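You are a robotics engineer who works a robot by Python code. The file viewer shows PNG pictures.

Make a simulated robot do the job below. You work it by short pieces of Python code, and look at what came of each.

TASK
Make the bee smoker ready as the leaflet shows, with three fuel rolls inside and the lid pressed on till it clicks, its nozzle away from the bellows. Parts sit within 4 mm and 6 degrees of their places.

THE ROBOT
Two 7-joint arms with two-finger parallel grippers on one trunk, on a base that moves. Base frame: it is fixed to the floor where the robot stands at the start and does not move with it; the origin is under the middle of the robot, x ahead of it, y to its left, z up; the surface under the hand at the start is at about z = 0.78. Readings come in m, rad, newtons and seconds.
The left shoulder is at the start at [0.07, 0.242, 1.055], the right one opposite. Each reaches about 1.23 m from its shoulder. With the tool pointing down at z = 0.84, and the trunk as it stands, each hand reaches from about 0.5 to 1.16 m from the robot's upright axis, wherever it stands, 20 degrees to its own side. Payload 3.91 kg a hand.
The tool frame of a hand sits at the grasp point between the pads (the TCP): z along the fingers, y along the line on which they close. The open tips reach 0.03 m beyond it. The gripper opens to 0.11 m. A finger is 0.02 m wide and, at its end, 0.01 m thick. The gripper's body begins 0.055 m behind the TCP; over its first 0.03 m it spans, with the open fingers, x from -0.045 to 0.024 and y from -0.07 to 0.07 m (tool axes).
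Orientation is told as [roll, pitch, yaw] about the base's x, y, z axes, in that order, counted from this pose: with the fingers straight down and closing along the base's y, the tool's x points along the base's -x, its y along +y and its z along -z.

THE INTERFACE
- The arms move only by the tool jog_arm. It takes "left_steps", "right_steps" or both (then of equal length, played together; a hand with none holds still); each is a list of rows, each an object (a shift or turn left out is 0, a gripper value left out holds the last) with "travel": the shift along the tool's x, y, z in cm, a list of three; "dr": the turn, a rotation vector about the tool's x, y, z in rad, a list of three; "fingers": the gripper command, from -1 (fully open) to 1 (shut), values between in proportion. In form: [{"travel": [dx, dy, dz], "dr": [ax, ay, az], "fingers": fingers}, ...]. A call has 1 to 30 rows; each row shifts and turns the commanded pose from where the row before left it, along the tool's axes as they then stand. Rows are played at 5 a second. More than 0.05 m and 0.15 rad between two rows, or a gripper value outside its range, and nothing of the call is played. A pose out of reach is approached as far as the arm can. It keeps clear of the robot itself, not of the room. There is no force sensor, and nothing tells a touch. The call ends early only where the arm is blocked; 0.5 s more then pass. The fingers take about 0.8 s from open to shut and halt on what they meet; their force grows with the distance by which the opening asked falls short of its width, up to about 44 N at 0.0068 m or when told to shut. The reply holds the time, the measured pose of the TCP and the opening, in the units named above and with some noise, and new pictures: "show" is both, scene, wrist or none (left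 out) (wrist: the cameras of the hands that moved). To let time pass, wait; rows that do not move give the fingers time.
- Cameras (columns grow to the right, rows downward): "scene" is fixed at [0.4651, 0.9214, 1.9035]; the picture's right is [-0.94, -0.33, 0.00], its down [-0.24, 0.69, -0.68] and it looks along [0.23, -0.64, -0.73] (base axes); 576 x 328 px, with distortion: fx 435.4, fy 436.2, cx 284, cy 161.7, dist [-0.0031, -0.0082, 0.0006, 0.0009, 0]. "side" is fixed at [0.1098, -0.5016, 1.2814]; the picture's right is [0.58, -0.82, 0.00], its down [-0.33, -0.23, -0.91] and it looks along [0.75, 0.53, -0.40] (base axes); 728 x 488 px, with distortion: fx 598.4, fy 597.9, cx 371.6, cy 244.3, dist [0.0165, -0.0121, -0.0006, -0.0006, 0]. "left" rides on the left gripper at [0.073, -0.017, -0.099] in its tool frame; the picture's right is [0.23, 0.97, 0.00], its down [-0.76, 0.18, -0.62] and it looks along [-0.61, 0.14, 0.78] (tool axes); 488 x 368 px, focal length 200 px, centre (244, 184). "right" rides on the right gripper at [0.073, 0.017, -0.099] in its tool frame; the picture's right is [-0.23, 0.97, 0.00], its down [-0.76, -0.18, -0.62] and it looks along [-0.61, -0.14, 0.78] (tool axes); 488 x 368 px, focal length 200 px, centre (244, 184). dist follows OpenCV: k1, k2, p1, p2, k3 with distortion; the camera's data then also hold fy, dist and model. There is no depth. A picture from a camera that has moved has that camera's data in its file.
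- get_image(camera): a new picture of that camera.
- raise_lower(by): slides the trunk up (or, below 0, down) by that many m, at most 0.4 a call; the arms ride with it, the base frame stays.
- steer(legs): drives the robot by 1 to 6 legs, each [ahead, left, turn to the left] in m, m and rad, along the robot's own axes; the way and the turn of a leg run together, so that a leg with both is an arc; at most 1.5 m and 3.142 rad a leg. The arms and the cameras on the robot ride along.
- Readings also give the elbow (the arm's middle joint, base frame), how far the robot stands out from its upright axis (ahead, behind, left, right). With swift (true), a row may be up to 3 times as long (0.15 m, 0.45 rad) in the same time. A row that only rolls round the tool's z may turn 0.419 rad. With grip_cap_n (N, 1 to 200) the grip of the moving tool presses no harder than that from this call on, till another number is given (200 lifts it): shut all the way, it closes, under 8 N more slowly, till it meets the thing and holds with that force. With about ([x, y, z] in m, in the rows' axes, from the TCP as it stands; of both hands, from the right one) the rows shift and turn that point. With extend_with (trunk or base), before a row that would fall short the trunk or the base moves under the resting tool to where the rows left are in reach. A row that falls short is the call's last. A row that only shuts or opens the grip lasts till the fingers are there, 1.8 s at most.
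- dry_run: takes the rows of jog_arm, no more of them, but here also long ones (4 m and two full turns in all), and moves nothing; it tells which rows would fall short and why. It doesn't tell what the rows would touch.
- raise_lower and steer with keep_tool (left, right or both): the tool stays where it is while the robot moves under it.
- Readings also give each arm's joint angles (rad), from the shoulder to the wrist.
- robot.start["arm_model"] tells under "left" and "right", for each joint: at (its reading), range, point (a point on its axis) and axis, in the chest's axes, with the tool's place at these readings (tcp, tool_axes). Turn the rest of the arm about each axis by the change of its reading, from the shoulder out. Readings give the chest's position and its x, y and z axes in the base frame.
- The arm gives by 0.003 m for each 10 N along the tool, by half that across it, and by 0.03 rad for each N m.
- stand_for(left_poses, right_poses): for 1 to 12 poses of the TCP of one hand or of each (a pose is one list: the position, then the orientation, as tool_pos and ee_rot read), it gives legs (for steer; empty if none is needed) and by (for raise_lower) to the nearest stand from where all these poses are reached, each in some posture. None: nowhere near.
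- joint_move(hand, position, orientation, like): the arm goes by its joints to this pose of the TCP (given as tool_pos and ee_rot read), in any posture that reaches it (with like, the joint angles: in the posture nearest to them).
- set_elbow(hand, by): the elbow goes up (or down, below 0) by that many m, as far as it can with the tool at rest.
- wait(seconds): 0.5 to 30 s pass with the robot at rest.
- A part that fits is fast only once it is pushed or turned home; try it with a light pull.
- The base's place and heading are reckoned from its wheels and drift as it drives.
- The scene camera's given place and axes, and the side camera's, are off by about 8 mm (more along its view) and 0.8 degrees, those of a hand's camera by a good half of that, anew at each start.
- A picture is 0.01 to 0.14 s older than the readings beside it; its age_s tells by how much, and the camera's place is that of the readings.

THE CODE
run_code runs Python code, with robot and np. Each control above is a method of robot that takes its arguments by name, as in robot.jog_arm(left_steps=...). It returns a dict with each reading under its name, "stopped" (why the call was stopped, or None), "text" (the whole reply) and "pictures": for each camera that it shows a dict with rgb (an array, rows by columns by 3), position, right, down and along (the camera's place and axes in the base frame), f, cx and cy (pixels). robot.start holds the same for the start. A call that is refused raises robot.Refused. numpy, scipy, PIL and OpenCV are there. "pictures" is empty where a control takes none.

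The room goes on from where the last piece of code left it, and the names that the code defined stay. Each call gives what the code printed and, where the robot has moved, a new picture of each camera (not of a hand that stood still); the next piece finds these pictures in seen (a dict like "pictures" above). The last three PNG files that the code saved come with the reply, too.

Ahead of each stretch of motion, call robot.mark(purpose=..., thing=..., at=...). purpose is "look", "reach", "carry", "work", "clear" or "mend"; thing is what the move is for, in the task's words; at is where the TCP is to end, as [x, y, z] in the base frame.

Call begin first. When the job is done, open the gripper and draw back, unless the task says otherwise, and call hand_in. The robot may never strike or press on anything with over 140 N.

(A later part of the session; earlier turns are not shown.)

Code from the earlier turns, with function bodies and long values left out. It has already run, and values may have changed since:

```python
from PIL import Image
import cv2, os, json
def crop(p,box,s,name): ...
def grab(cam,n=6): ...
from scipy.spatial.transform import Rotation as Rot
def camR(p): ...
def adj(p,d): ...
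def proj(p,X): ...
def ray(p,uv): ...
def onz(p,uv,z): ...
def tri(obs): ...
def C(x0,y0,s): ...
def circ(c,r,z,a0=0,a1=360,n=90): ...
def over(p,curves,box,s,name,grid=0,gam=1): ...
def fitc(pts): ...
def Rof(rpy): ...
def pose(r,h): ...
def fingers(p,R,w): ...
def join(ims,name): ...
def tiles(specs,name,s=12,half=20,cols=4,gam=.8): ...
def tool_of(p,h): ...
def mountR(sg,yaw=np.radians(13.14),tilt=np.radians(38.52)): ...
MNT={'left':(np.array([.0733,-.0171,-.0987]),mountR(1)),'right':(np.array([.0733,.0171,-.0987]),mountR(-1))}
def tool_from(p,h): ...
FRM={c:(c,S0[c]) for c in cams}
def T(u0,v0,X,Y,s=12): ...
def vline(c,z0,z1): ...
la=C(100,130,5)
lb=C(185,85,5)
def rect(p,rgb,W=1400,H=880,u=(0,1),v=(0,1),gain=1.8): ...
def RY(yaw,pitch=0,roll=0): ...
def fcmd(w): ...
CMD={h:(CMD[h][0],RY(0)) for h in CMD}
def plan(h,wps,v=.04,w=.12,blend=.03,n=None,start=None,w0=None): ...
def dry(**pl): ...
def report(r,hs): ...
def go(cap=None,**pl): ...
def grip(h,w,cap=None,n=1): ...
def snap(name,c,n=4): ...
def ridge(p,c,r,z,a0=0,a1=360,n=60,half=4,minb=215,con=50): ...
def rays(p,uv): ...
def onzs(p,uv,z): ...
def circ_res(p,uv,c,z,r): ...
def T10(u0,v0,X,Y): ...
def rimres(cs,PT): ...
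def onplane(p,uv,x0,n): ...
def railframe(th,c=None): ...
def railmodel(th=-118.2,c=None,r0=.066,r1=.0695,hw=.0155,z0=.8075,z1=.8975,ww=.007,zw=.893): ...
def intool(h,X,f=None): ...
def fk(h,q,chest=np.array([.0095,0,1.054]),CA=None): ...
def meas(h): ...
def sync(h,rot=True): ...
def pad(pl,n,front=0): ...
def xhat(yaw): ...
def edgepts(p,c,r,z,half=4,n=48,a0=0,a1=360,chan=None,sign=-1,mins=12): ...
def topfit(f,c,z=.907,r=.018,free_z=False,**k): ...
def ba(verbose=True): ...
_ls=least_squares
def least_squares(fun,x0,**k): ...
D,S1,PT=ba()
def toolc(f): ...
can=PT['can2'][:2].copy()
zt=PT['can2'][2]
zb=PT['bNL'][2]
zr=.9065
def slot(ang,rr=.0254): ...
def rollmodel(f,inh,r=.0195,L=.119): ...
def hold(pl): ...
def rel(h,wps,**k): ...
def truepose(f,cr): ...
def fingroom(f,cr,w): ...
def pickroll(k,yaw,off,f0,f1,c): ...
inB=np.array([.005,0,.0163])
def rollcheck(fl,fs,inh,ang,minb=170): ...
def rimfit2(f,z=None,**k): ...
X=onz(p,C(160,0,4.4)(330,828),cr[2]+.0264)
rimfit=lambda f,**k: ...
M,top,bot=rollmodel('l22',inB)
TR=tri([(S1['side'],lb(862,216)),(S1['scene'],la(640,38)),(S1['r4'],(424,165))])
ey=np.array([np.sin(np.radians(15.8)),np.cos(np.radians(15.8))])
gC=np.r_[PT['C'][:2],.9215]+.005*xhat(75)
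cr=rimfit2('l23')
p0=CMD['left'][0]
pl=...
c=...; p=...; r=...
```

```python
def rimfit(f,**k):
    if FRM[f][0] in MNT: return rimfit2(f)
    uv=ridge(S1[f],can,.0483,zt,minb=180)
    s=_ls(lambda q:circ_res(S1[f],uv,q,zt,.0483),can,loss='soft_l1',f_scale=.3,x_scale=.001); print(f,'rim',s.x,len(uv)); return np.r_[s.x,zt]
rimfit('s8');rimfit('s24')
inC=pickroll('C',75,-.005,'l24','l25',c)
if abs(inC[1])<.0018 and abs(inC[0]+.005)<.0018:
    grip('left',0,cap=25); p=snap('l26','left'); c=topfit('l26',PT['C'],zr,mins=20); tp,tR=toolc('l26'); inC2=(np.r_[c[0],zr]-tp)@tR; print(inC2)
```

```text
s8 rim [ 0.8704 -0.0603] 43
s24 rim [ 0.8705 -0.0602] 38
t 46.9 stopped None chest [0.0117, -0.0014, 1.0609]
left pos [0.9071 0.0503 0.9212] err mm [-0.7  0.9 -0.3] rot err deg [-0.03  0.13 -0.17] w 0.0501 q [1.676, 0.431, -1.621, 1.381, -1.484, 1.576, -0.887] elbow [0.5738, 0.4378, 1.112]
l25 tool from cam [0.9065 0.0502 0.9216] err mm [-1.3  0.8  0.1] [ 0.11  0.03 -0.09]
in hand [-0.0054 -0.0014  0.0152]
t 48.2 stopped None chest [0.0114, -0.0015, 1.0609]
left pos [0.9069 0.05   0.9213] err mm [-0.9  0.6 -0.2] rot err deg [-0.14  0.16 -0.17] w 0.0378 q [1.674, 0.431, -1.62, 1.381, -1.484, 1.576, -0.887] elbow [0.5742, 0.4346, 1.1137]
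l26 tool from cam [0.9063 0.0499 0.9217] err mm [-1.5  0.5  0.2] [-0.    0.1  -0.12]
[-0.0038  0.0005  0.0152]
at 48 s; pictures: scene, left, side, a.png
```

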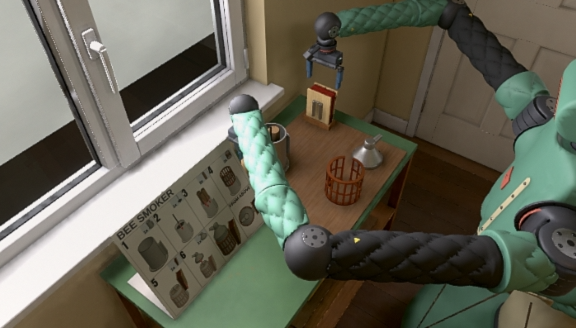

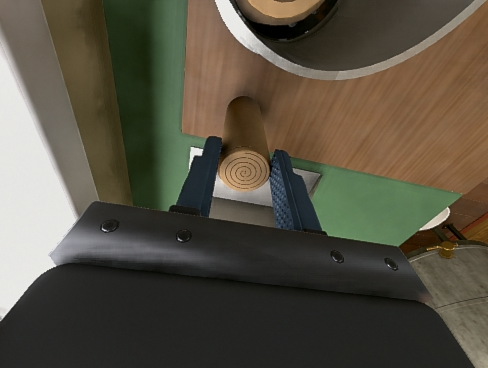

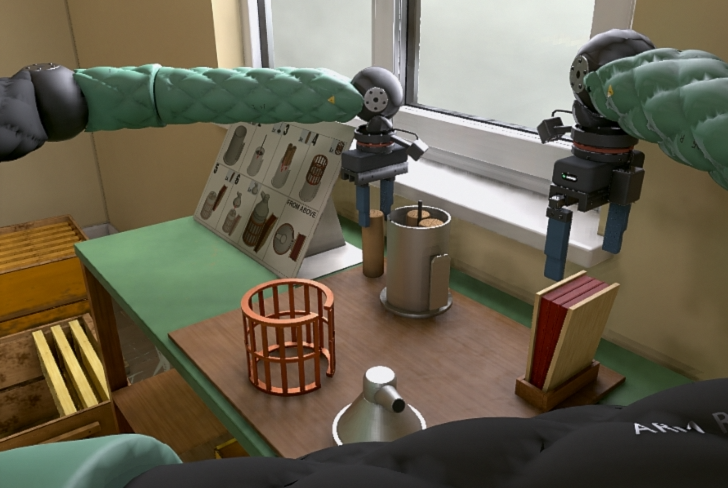

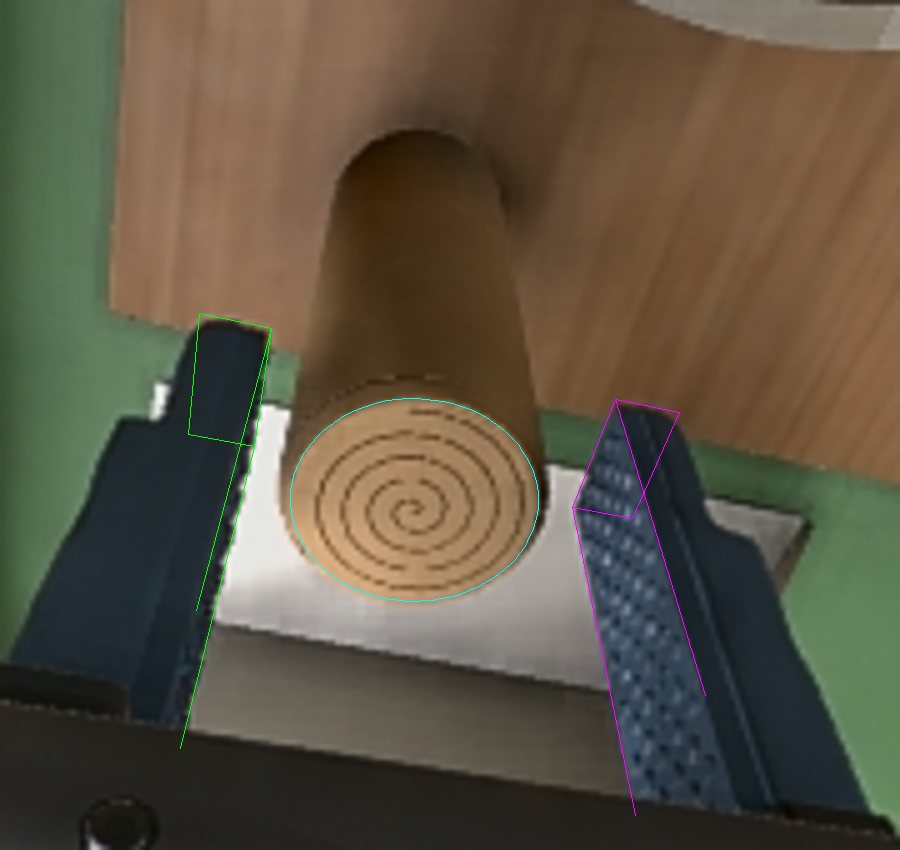

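```python
inC=np.array([-.0052,0,.015])
sync('left'); p0=CMD['left'][0]
tC=np.r_[slot(152),0]-RY(152)@np.array([inC[0],0,0])
robot.mark(purpose='carry',thing='fuel roll',at=[tC[0],tC[1],.9495])
pl=hold(plan('left',[(p0+[-.002,-.006,.05],RY(75),None,.03),(p0+[-.006,-.014,.115],RY(80)),([.885,.015,1.112],RY(115)),([tC[0],tC[1]+.008,1.114],RY(148)),([tC[0],tC[1],1.104],RY(152),None,.02)],blend=.03,w=.14))
r=dry(left=pl)
if 'every row' in r['text']:
    r=go(left=pl); cr=rollcheck('l27','s27',inC,152)
    for a in (32,-88): cc=topfit('l27',slot(a)+cr[:2]-can,.934+cr[2]-zt,mins=15); print(a,cc[0]-cr[:2],slot(a)-can,cc[1:])
```

```text
{'left': (14, np.float64(3.5), np.float64(0.139))} every row is in reach
t 51.3 stopped None chest [0.011, -0.0029, 1.056]
left pos [ 0.8535 -0.0527  1.1052] err mm [ 0.8 -1.8  1.2] rot err deg [-0.08 -0.02 -0.05] w 0.0378 q [1.897, 0.297, -1.593, 1.344, -1.29, 1.7, 0.574] elbow [0.5709, 0.3663, 1.2227]
l27 tool from cam [ 0.8536 -0.0512  1.1065] err mm [ 0.9 -0.3  2.5] [-0.09 -0.1  -0.  ]
l27 rim2 [ 0.8703 -0.0592  0.9398] 99 0.09
s27 rim [ 0.8706 -0.0601] 40
top z 1.0915301098140715 rel top [-0.0212  0.0103] rel bot [-0.021   0.0102] want [-0.0224  0.0119] fingers [np.float64(34.3), np.float64(32.8), np.float64(43.7), np.float64(42.5)]
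32 [0.021  0.0133] [0.0215 0.0135] (np.float64(0.01802526480051974), 47, np.float64(0.10108831395528725))
-88 [-0.0009 -0.0234] [ 0.0009 -0.0254] (np.float64(0.01786875171650252), 44, np.float64(0.15893629317279362))
at 51 s; pictures: scene, left, side, a.png
```

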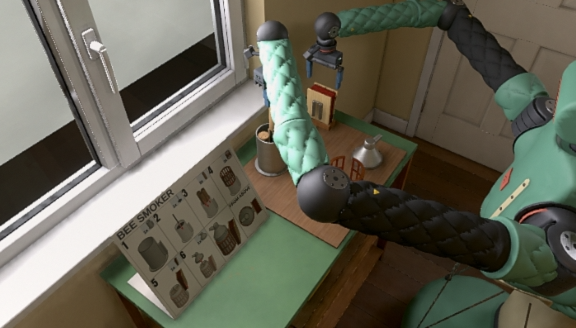

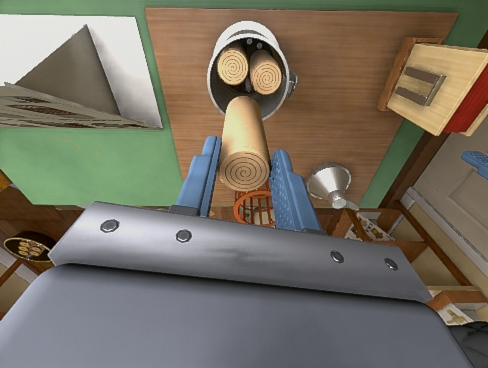

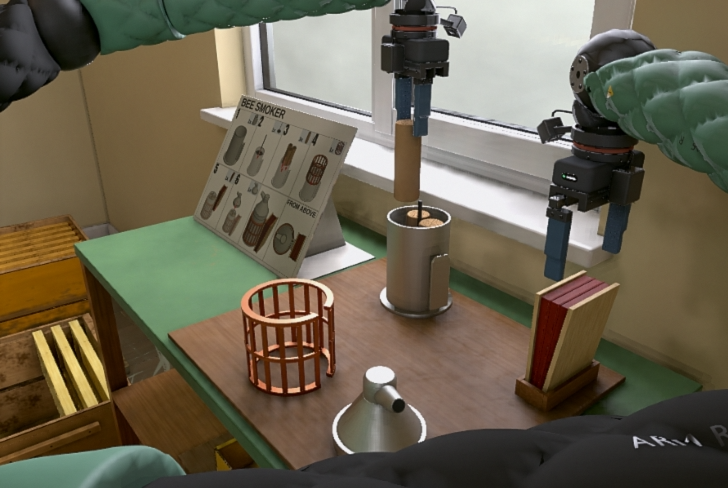

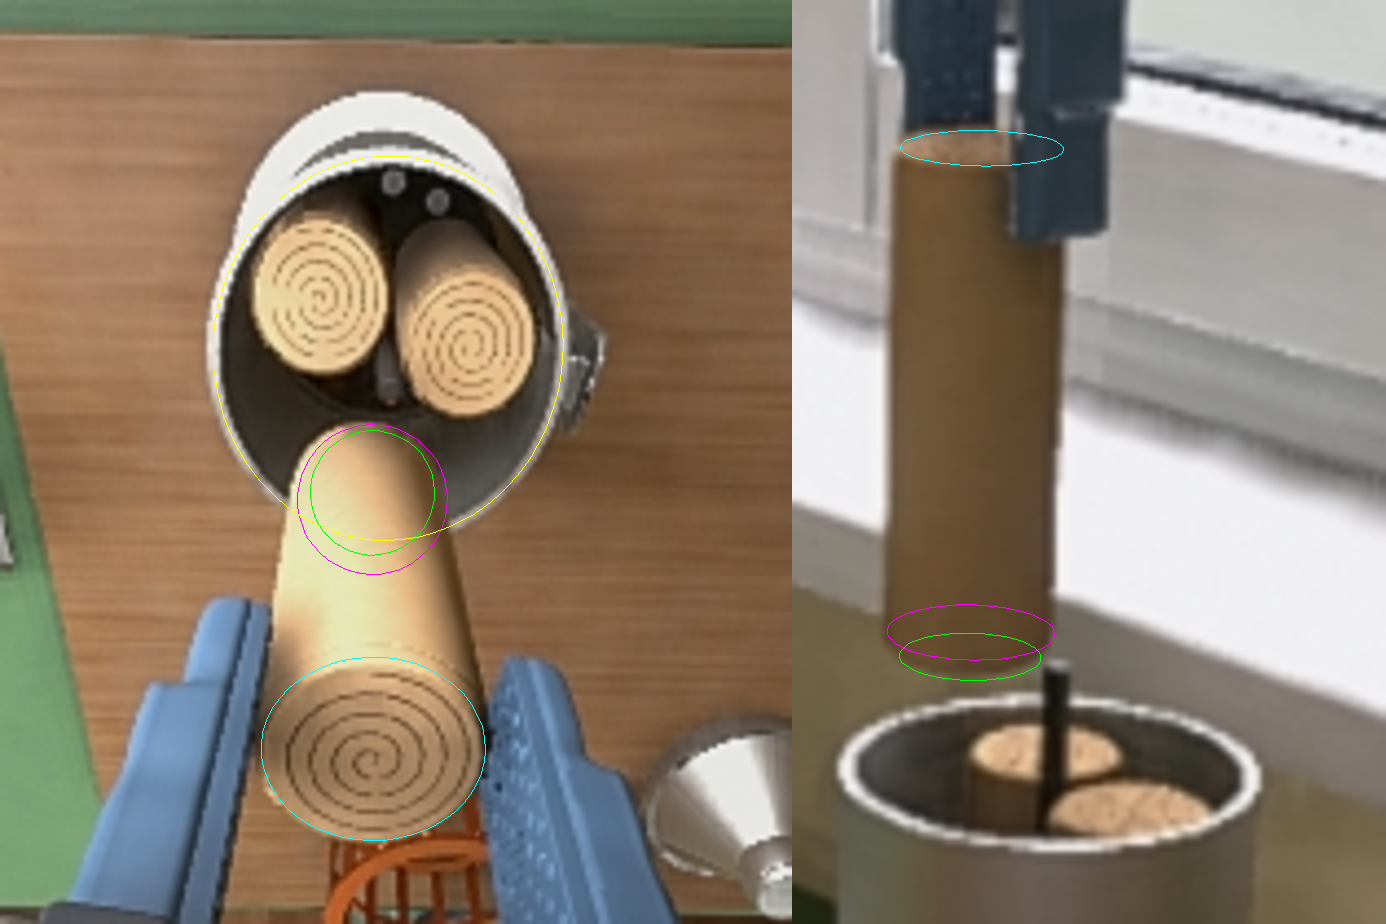

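```python
CMD['left']=(truepose('l27',cr)[0],RY(152))
pl=hold(rel('left',[([-.0009,.0023,-.009],None,None,.008),([-.0012,.0023,-.06],None,None,.018)],blend=.005))
r=go(left=pl); cr=rollcheck('l28','s28',inC,152)
```

```text
t 52.9 stopped None chest [0.0123, -0.0018, 1.0533]
left pos [ 0.8534 -0.0514  1.0437] err mm [ 0.7 -1.3 -1.7] rot err deg [-0.13 -0.12 -0.17] w 0.0378 q [1.852, 0.318, -1.634, 1.403, -1.321, 1.63, 0.595] elbow [0.5755, 0.3783, 1.1986]
l28 tool from cam [ 0.8505 -0.0516  1.0446] err mm [-2.2 -1.4 -0.8] [-0.14 -0.1  -0.12]
l28 rim2 [ 0.87   -0.0615  0.9394] 100 0.07
s28 rim [ 0.8706 -0.0601] 27
top z 1.0296058953928995 rel top [-0.024   0.0123] rel bot [-0.0238  0.012 ] want [-0.0224  0.0119] fingers [np.float64(35.0), np.float64(34.1), np.float64(45.8), np.float64(45.1)]
at 53 s; pictures: scene, left, side, a.png
```

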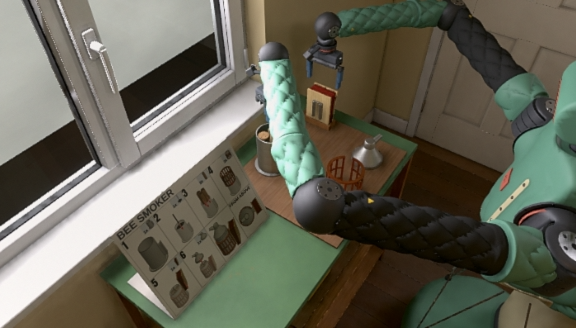

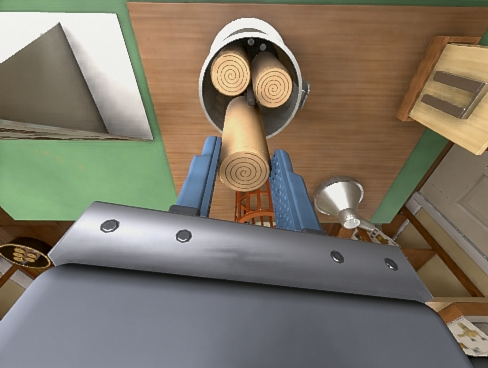

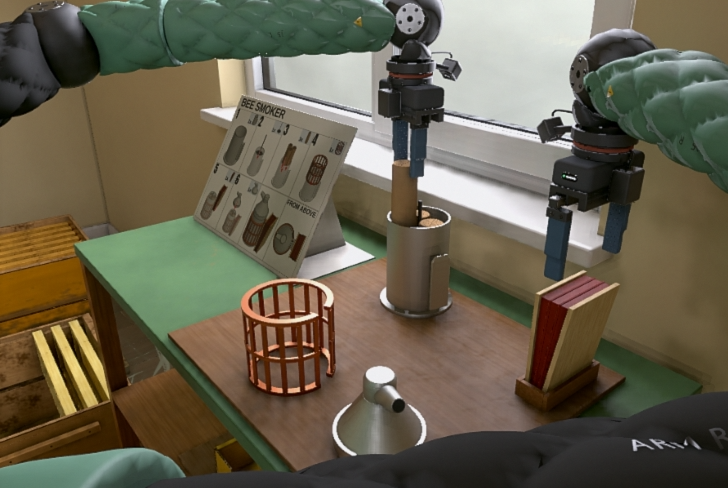

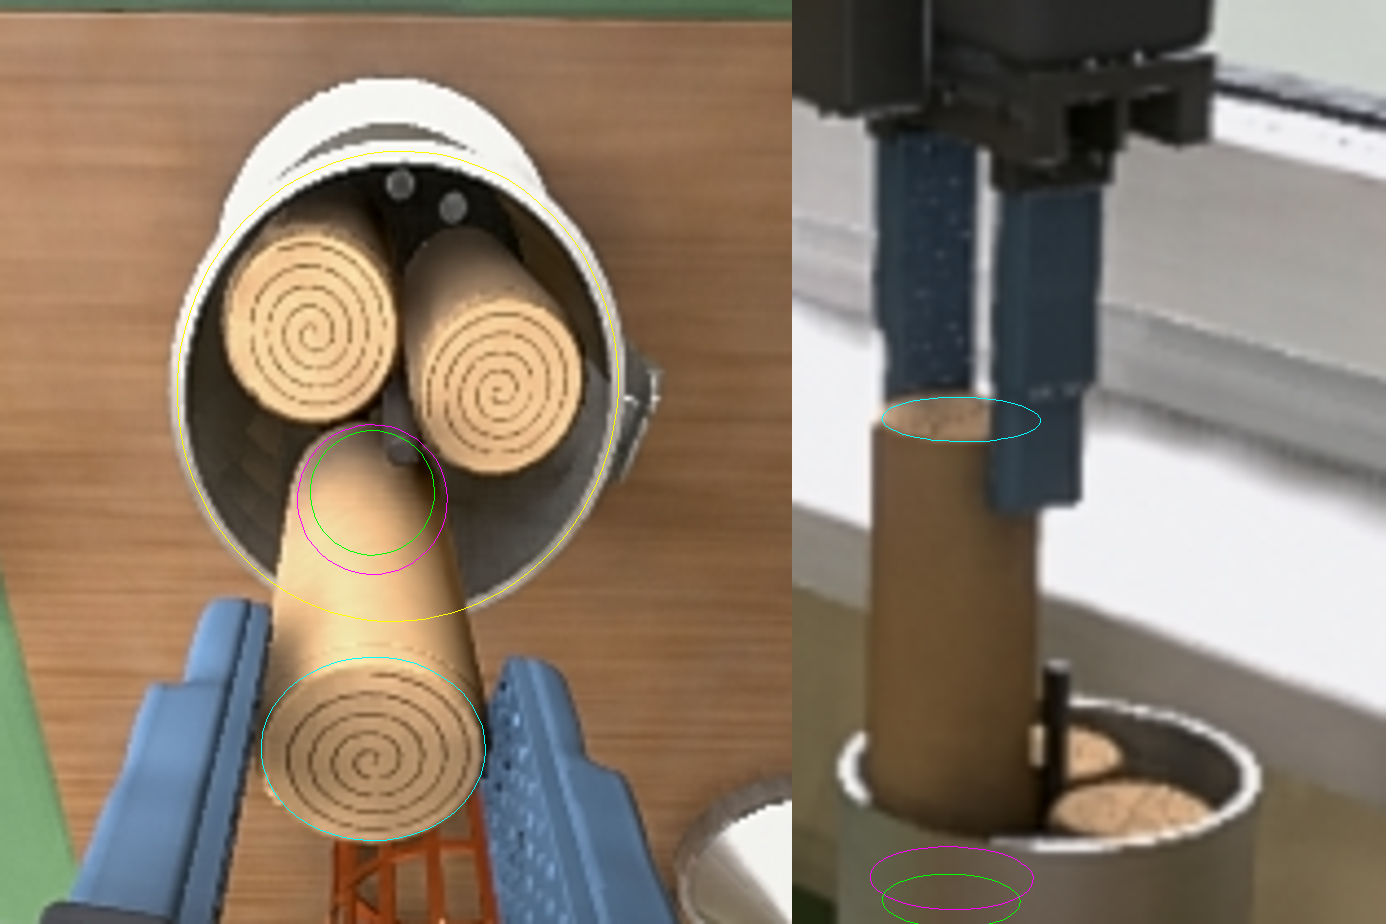

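```python
CMD['left']=(truepose('l28',cr)[0],RY(152))
pl=hold(rel('left',[([.0012,.0001,-.015],None,None,.015),([.0012,.0001,.977-CMD['left'][0][2]],None,None,.022)]))
r=go(left=pl); cr=rollcheck('l29','s29',inC,152)
```

```text
t 54.3 stopped None chest [0.0126, -0.0018, 1.0533]
left pos [ 0.8534 -0.0507  0.9755] err mm [ 1.1 -0.3 -1.5] rot err deg [-0.13 -0.12 -0.17] w 0.0378 q [1.789, 0.33, -1.663, 1.44, -1.374, 1.567, 0.611] elbow [0.5825, 0.3835, 1.1633]
l29 tool from cam [ 0.8524 -0.0498  0.9764] err mm [ 0.2  0.6 -0.6] [-0.23 -0.11 -0.  ]
l29 rim2 [ 0.8705 -0.0604  0.939 ] 99 0.11
s29 rim [ 0.8706 -0.0602] 28
top z 0.9613633144873797 rel top [-0.0226  0.013 ] rel bot [-0.0224  0.0125] want [-0.0224  0.0119] fingers [np.float64(33.5), np.float64(35.0), np.float64(44.2), np.float64(45.4)]
at 54 s; pictures: scene, left, side, a.png
```

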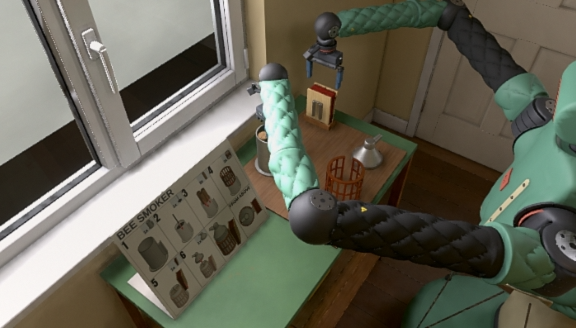

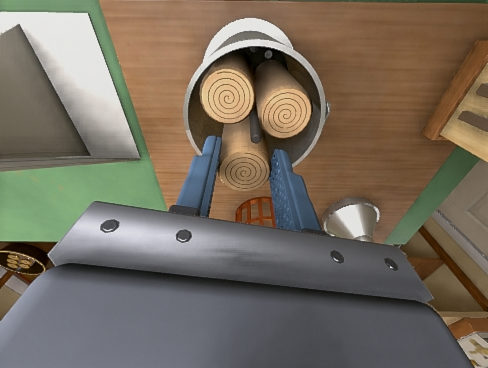

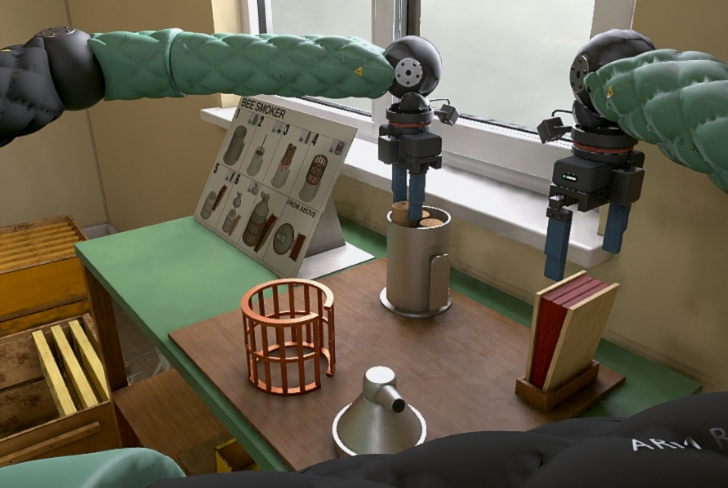

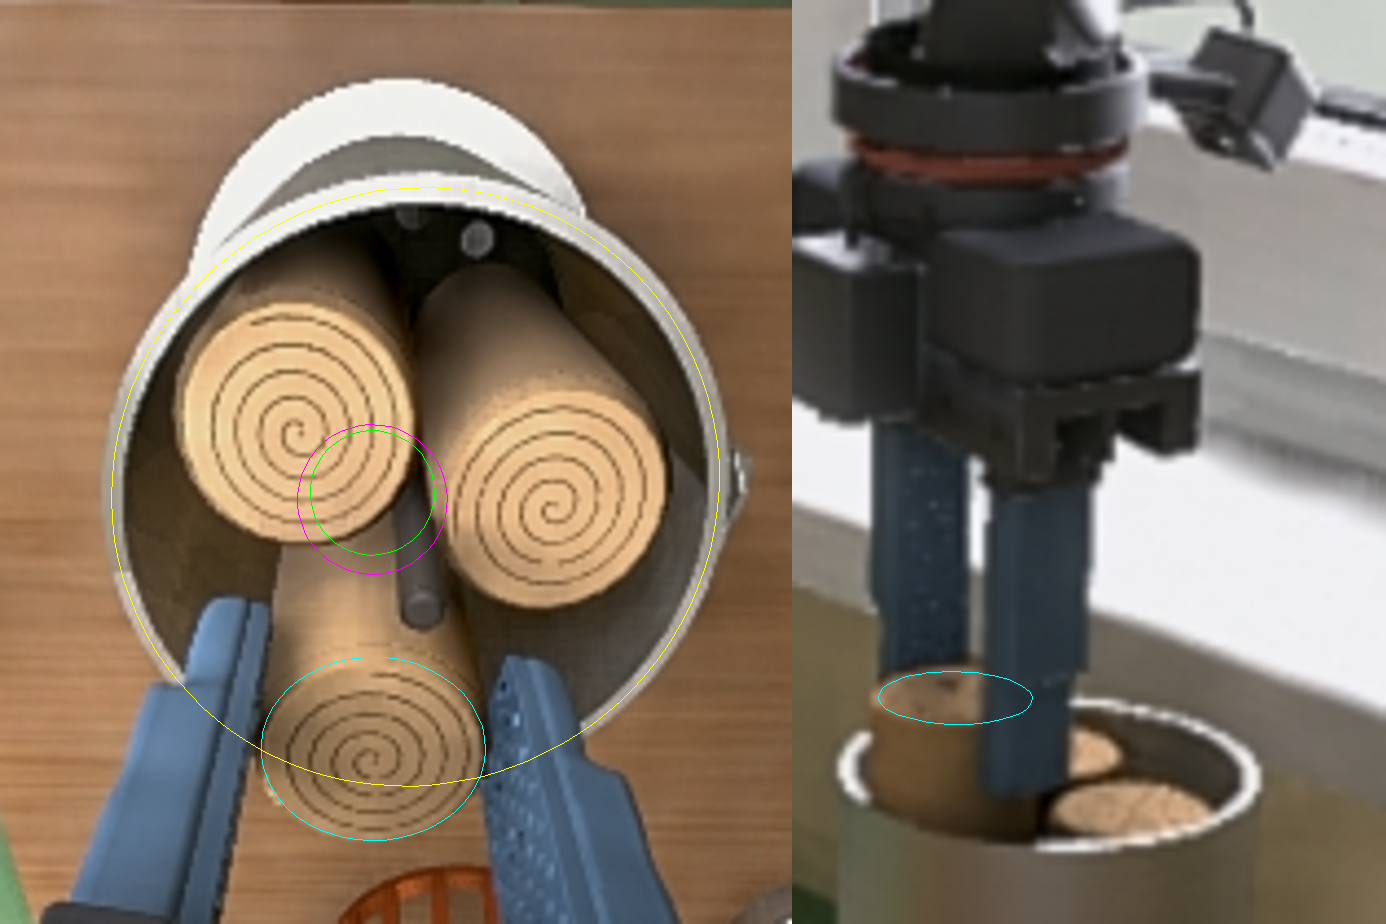

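```python
CMD['left']=(truepose('l29',cr)[0],RY(152))
pl=hold(rel('left',[([-.0002,-.0004,-.006],None,None,.006),([-.0003,-.0004,.9495-CMD['left'][0][2]],None,None,.009)],blend=.003))
r=go(left=pl); p=snap('l30','left'); cr=rimfit2('l30'); M,top,bot=rollmodel('l30',inC); print('rel',top[:2]-cr[:2],truepose('l30',cr)[0],fingroom('l30',cr,.044))
over(p,M+[circ(cr,.0466,cr[2])],(150,20,350,220),4.5,'a.png')
# cage model meanwhile
def cagemodel(c,g,z0=None,R=None,nb=15,a1=16.3,ro=.060,ri=.0515,H=.11,bw=.0035,ag=12):
    z0=zb if z0 is None else z0; L=[circ((0,0),rr,z,g+ag,g+360-ag) for rr,z in [(ro,H),(ri,H),(ro,0),(ri,.005)]]
    for a in np.radians(g+np.linspace(a1,360-a1,nb)):
        u=np.array([np.cos(a),np.sin(a),0]);v=np.array([-u[1],u[0],0]); L.append(np.array([(ro-.0005)*u+s*bw*v+[0,0,z] for s,z in [(1,.005),(1,H-.005),(-1,H-.005),(-1,.005)]]))
    return [(x if R is None else x@R.T)+[c[0],c[1],z0] for x in L]
M=cagemodel((.6035,-.0222),-86)
over(S1['side'],M,(232,270,345,402),8,'b.png'); over(S1['l18'],M,(345,0,488,185),5.5,'c.png')
```

```text
t 55.6 stopped None chest [0.0125, -0.0018, 1.0533]
left pos [ 0.8532 -0.0483  0.9507] err mm [1.  1.9 1.2] rot err deg [-0.13 -0.12 -0.17] w 0.0378 q [1.765, 0.333, -1.674, 1.45, -1.395, 1.545, 0.616] elbow [0.5852, 0.3865, 1.1518]
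l30 tool from cam [ 0.8513 -0.0485  0.9524] err mm [-0.9  1.7  2.9] [-0.19 -0.1  -0.03]
l30 rim2 [ 0.8696 -0.0596  0.9403] 102 0.1
rel [-0.0229  0.0135] [ 0.8522 -0.0493  0.9508] [np.float64(33.4), np.float64(35.5), np.float64(44.3), np.float64(45.9)]
at 56 s; pictures: scene, left, side, a.png, b.png, c.png
```

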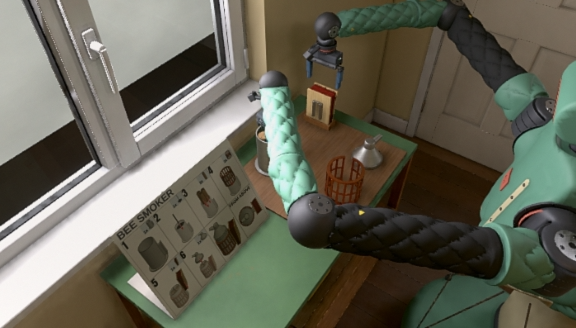

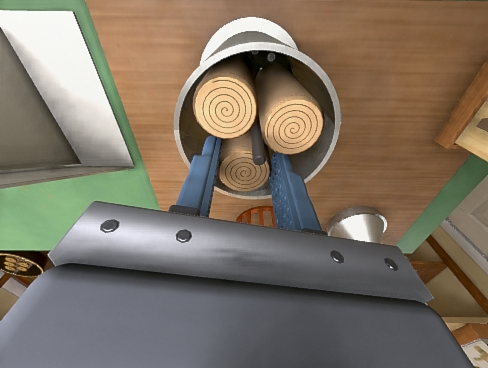

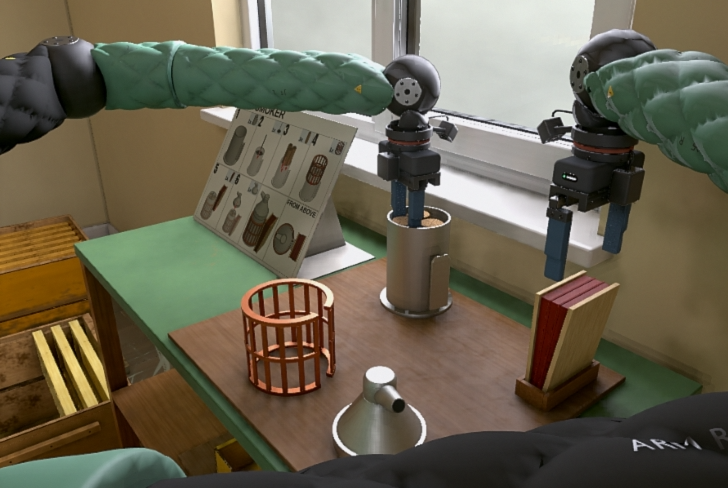

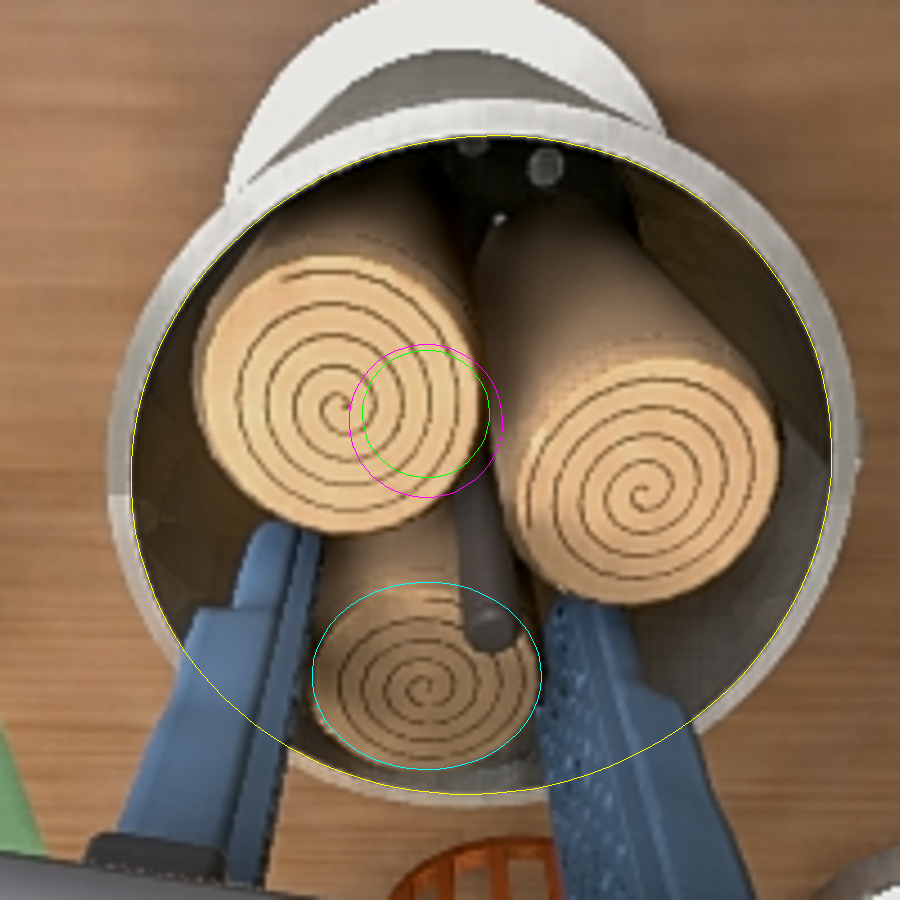

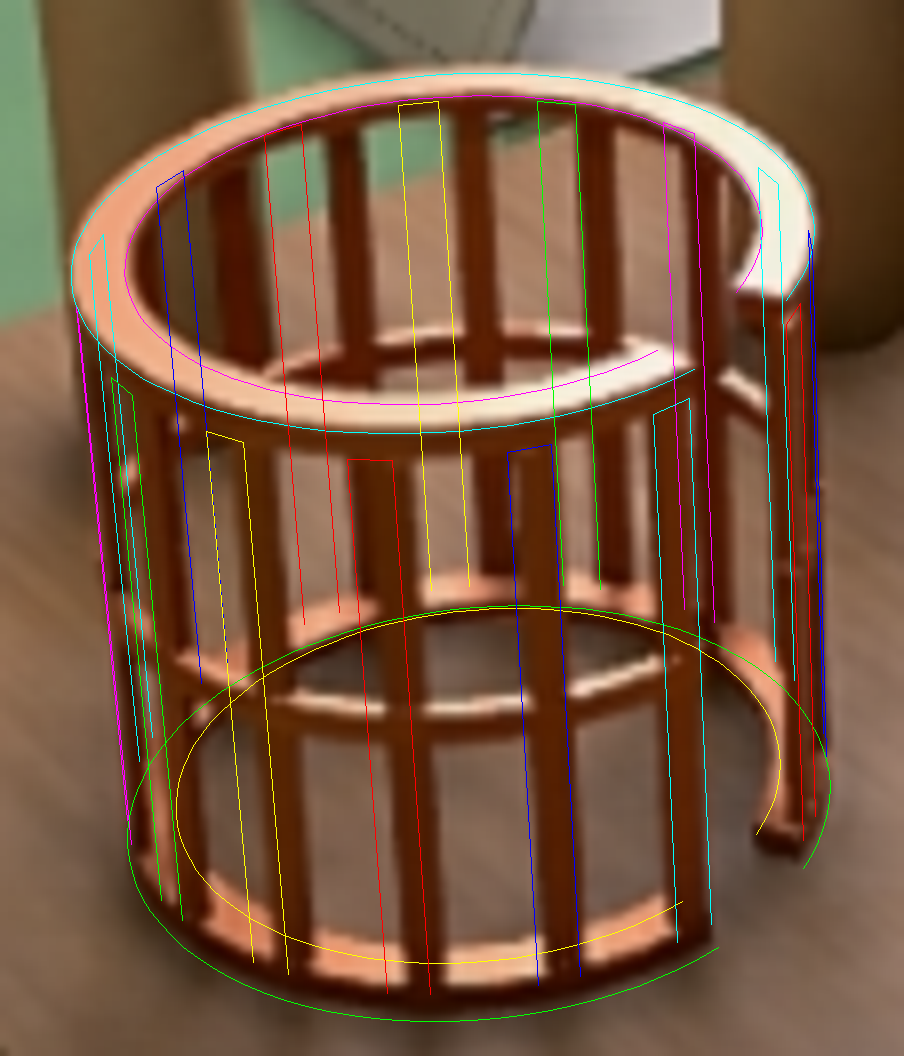

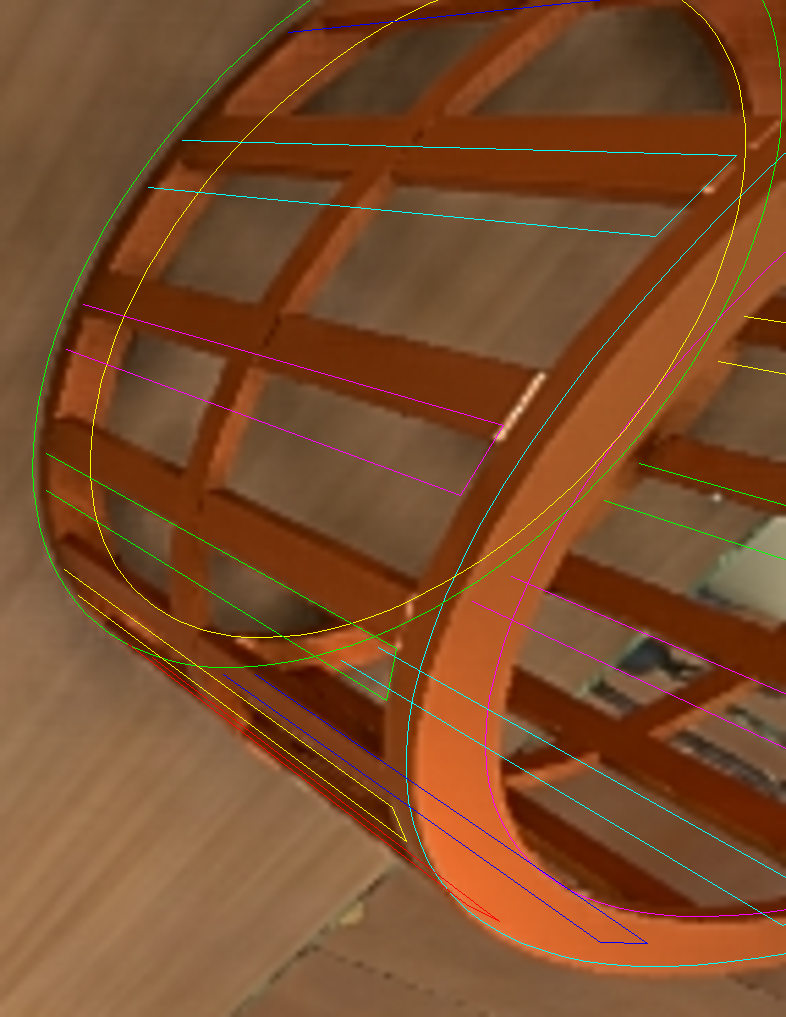

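```python
def unwrap(f,c,r,W=1440,z0=None,z1=None,H=170):
    z0=zb-.005 if z0 is None else z0; z1=zb+.117 if z1 is None else z1
    a,z=np.meshgrid(np.radians(np.linspace(-86,274,W)),np.linspace(z1,z0,H)); X=np.c_[c[0]+r*np.cos(a).ravel(),c[1]+r*np.sin(a).ravel(),z.ravel()]
    q=proj(S1[f],X).reshape(H,W,2).astype(np.float32)-.5; return cv2.remap(S1[f]['rgb'],q[...,0],q[...,1],cv2.INTER_CUBIC)
orange=lambda a:(a[...,0]-a[...,2])/(a.sum(2)+30)*400
def ringfit(f,c,z,ro=.060,ri=.0515):
    p=S1[f]; q=np.r_[c,z,ro,ri]
    for hf in [4,2.5,1.8]:
        ch=lambda a:a[...,0]
        uo=edgepts(p,q[:2],q[3],q[2],half=hf,n=120,a0=-70,a1=258,sign=-1,mins=25,chan=ch); ui=edgepts(p,q[:2],q[4],q[2],half=hf,n=120,a0=-70,a1=258,sign=1,mins=25,chan=ch)
        s=_ls(lambda q:np.r_[circ_res(p,uo,q[:2],q[2],q[3]),circ_res(p,ui,q[:2],q[2],q[4]),(q[2]-z)/.0001],q,loss='cauchy',f_scale=.3,x_scale=.001); q=s.x
    print(f,q,len(uo),len(ui),np.round(np.median(np.abs(s.fun)),2)); return q
for f in ['side','left','l8','l16','l19','l21']: ringfit(f,(.6035,-.0222),.898)
cg=np.array([.6035,-.0222])
Image.fromarray(np.vstack([unwrap(f,cg,.058) for f in ['side','left','l16','l19','l21','l22']])).save('a.png')
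```

```text
side [ 0.6048 -0.021   0.898   0.0603  0.0506] 120 119 0.08
left [ 0.604  -0.0226  0.898   0.0603  0.0509] 71 91 0.09
l8 [ 0.6043 -0.0222  0.898   0.0602  0.051 ] 42 37 0.08
l16 [ 0.604  -0.0212  0.898   0.0602  0.051 ] 65 69 0.08
l19 [ 0.6042 -0.0211  0.898   0.0601  0.0507] 104 114 0.1
l21 [ 0.6069 -0.0204  0.898   0.0596  0.0504] 86 98 0.1
at 56 s; pictures: a.png
```

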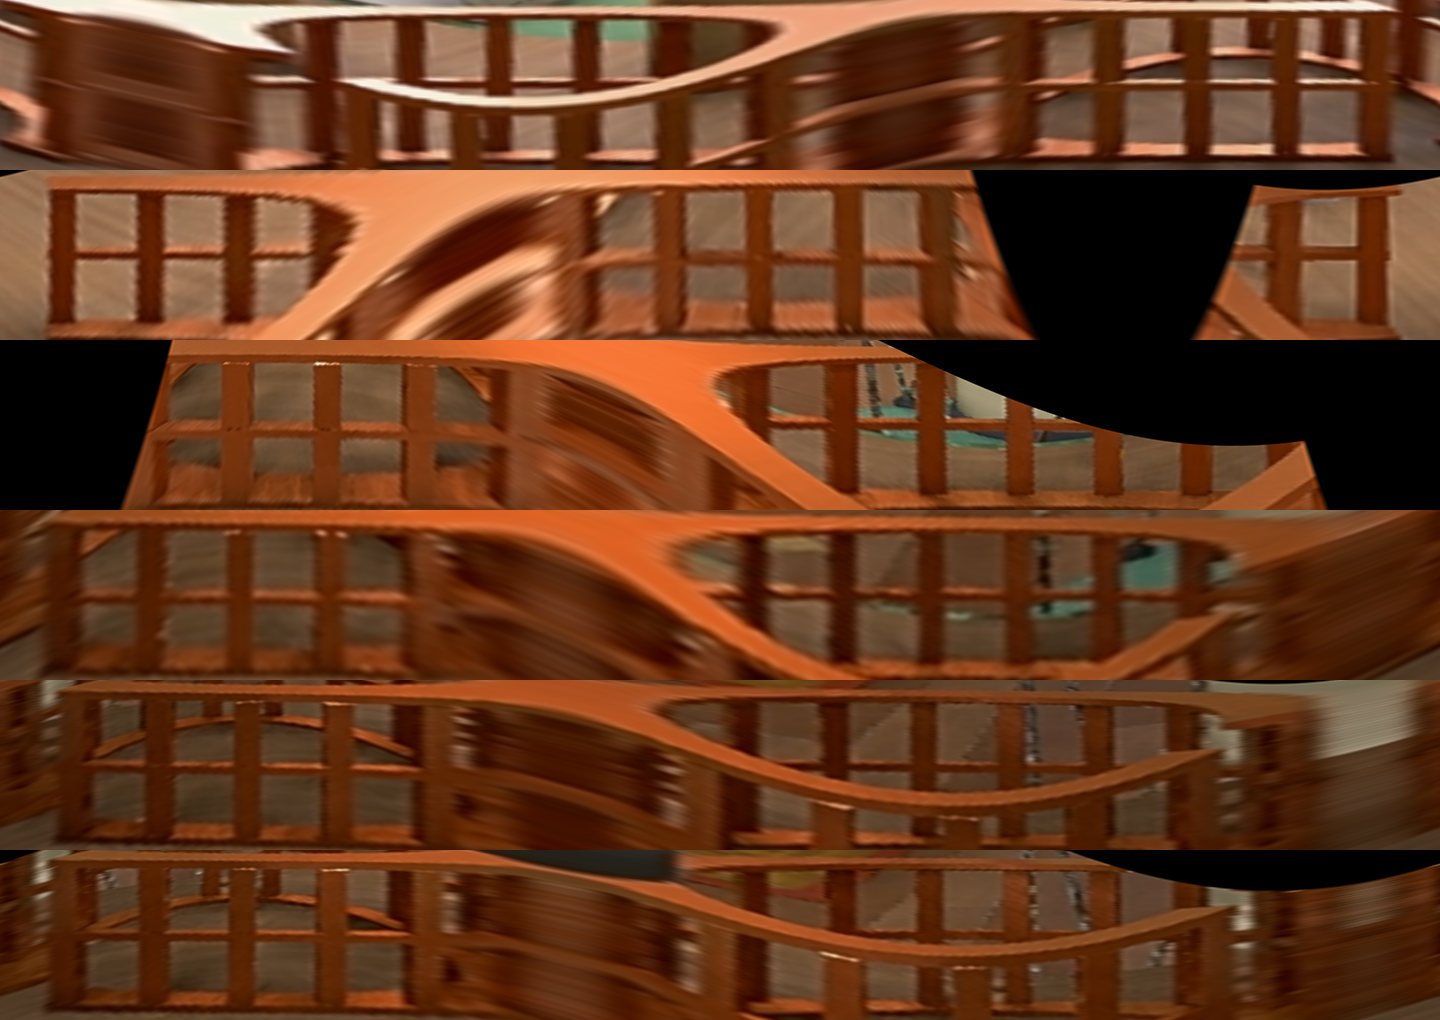

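```python
cg=np.array([.6043,-.0216]); gap0=-86.1; railth=-118.2; phi=gap0+15.9+21.85*11; AL=30
def dirv(a): return np.array([np.cos(np.radians(a)),np.sin(np.radians(a)),0])
Rg=RY(phi,AL); gG=np.r_[cg,.884]+.0547*dirv(phi); phi2=phi+railth-gap0; Rp=RY(phi2,AL); gP=np.r_[can,.884+.0065]+.0547*dirv(phi2)
print(phi,phi2,gG,gP,Rg[:,2])
CMD['left']=(truepose('l30',cr)[0],RY(152)); p0=CMD['left'][0]
def longrows(start,ps):
    p,R=start;rows=[]
    for q,Q in ps: rows.append(dict(travel=(100*R.T@(np.array(q)-p)).tolist(),dr=Rot.from_matrix(R.T@Q).as_rotvec().tolist())); p,R=np.array(q),Q
    return rows
print(robot.dry_run(left_steps=longrows(CMD['left'],[(p0+[0,0,.07],RY(152)),([.53,-.009,.99],Rg),(gG-.05*Rg[:,2],Rg),(gG,Rg),(gG+[.03,0,.12],Rg),(gP+[-.08,.02,.19],Rp),(gP+[0,0,.19],Rp),(gP,Rp),(gP-.08*Rp[:,2],Rp)]))['text'])
def cagemodel(c,g,z0=None,R=None,nb=16,a1=15.9,ro=.060,ri=.0512,H=.1103,bw=.0035,ag=12,bars=True):
    z0=zb if z0 is None else z0; L=[circ((0,0),rr,z,g+ag,g+360-ag) for rr,z in [(ro,H),(ri,H),(ro,0),(ri,.006)]]
    if bars:
      for a in np.radians(g+np.linspace(a1,360-a1,nb)):
        u=np.array([np.cos(a),np.sin(a),0]);v=np.array([-u[1],u[0],0]); L.append(np.array([ro*u+s*bw*v+[0,0,z] for s,z in [(1,.006),(1,H-.006),(-1,H-.006),(-1,.006)]]))
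    return [(x if R is None else x@R.T)+[c[0],c[1],z0] for x in L]
over(S1['side'],cagemodel(cg,gap0)+fingers(gG,Rg,.088),(215,250,345,402),7,'a.png')
```

```text
170.15000000000003 138.05 [ 0.5504 -0.0122  0.884 ] [ 0.8299 -0.0238  0.8905] [ 0.4926 -0.0855 -0.866 ]
every row is in reach
at 56 s; pictures: scene, side, a.png
```

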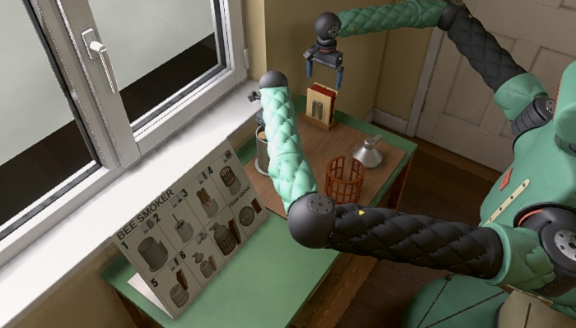

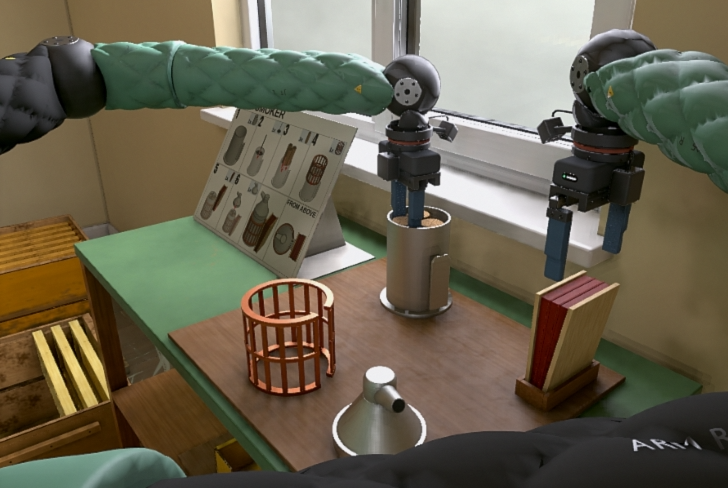

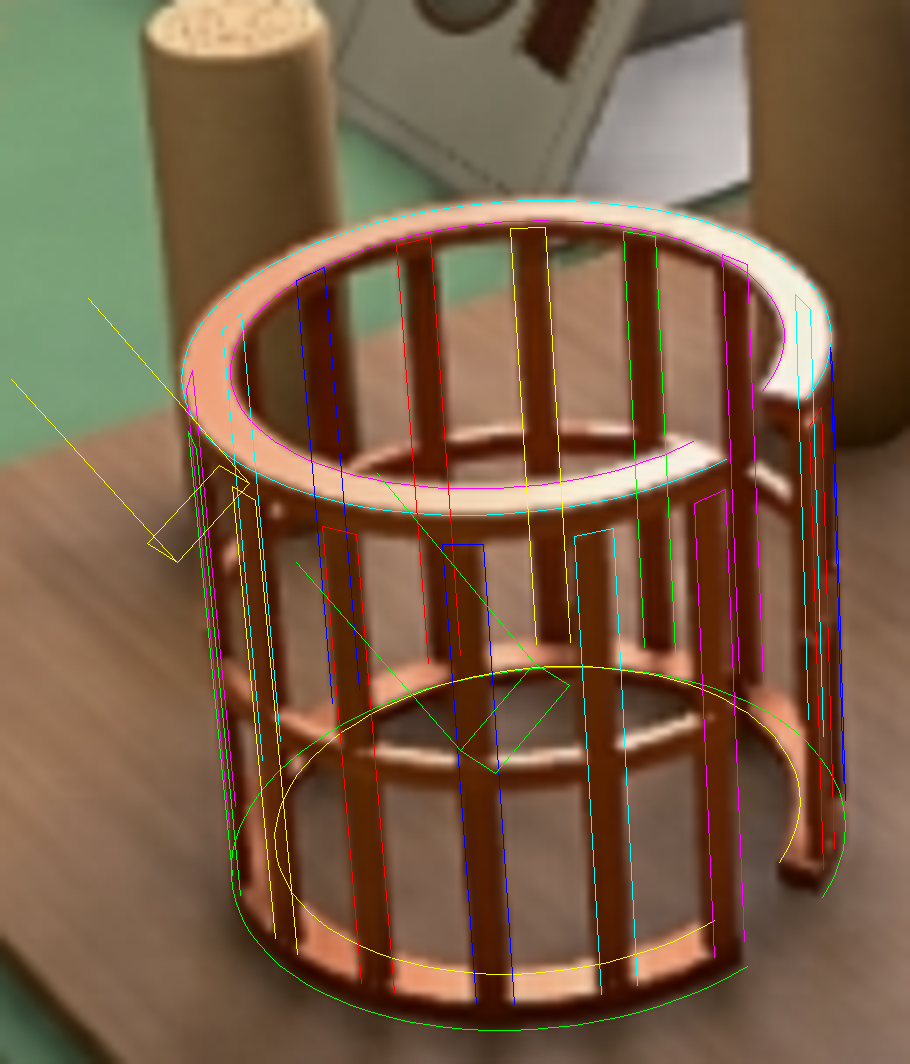

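```python
robot.mark(purpose='clear',thing='fuel roll',at=[.852,-.049,1.0])
r=grip('left',.0425); p=snap('l31','left'); cr=rimfit2('l31')
for a in (32,-88,152): cc=topfit('l31',slot(a)+cr[:2]-can,.934+cr[2]-zt,mins=12); print(a,cc[0]-cr[:2],slot(a)-can,cc[1:])
CMD['left']=(truepose('l31',cr)[0],RY(152)); p0=CMD['left'][0]
robot.mark(purpose='reach',thing='cage',at=gG.tolist())
pre=gG-.045*Rg[:,2]
pl=plan('left',[(p0+[0,0,.03],RY(152),.0425,.018),(p0+[-.005,0,.066],RY(153),.048,.03),([.545,-.011,.99],RY(phi,AL-3),.11),(pre,Rg,.11,.025)],blend=.03,v=.045)
r=dry(left=pl)
if 'every row' in r['text']:
    r=go(left=pl); p=snap('l32','left'); s_=snap('s32','side'); rimfit('s32'); q=ringfit('l32',cg,.898)
    over(p,cagemodel(q[:2],gap0),(100,0,400,230),4.5,'a.png'); crop(s_,(380,185,460,245),10,'b.png')
```

```text
t 56.4 stopped None chest [0.0125, -0.0018, 1.0533]
left pos [ 0.853  -0.0493  0.9511] err mm [ 0.8 -0.   0.3] rot err deg [-0.08 -0.02 -0.17] w 0.042 q [1.765, 0.333, -1.676, 1.45, -1.395, 1.545, 0.616] elbow [0.5824, 0.3834, 1.1512]
l31 tool from cam [ 0.8517 -0.0496  0.9501] err mm [-0.6 -0.3 -0.8] [-0.02 -0.11 -0.09]
l31 rim2 [ 0.8697 -0.06    0.9385] 102 0.11
32 [0.0211 0.0129] [0.0215 0.0135] (np.float64(0.017658516682264095), 47, np.float64(0.13775843956171072))
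-88 [-0.0011 -0.0236] [ 0.0009 -0.0254] (np.float64(0.017640266660673372), 47, np.float64(0.09088223667459669))
152 [-0.0221  0.0145] [-0.0224  0.0119] (np.float64(0.017504350364434387), 44, np.float64(0.2526958722932296))
{'left': (14, np.float64(4.5), np.float64(0.081))} every row is in reach
t 59.6 stopped None chest [0.0088, -0.0018, 1.0545]
left pos [ 0.5295 -0.0083  0.9236] err mm [1.3 0.1 0.6] rot err deg [ 0.2  -0.    0.02] w 0.1098 q [1.873, 0.538, -1.754, 2.445, -1.951, 1.45, 1.782] elbow [0.5334, 0.4864, 1.1943]
l32 tool from cam [ 0.5284 -0.0074  0.9244] err mm [0.2 0.9 1.5] [ 0.25  0.09 -0.2 ]
s32 rim [ 0.8702 -0.0596] 45
l32 [ 0.605  -0.0211  0.898   0.0605  0.0512] 75 85 0.11
at 60 s; pictures: scene, left, side, a.png, b.png
```

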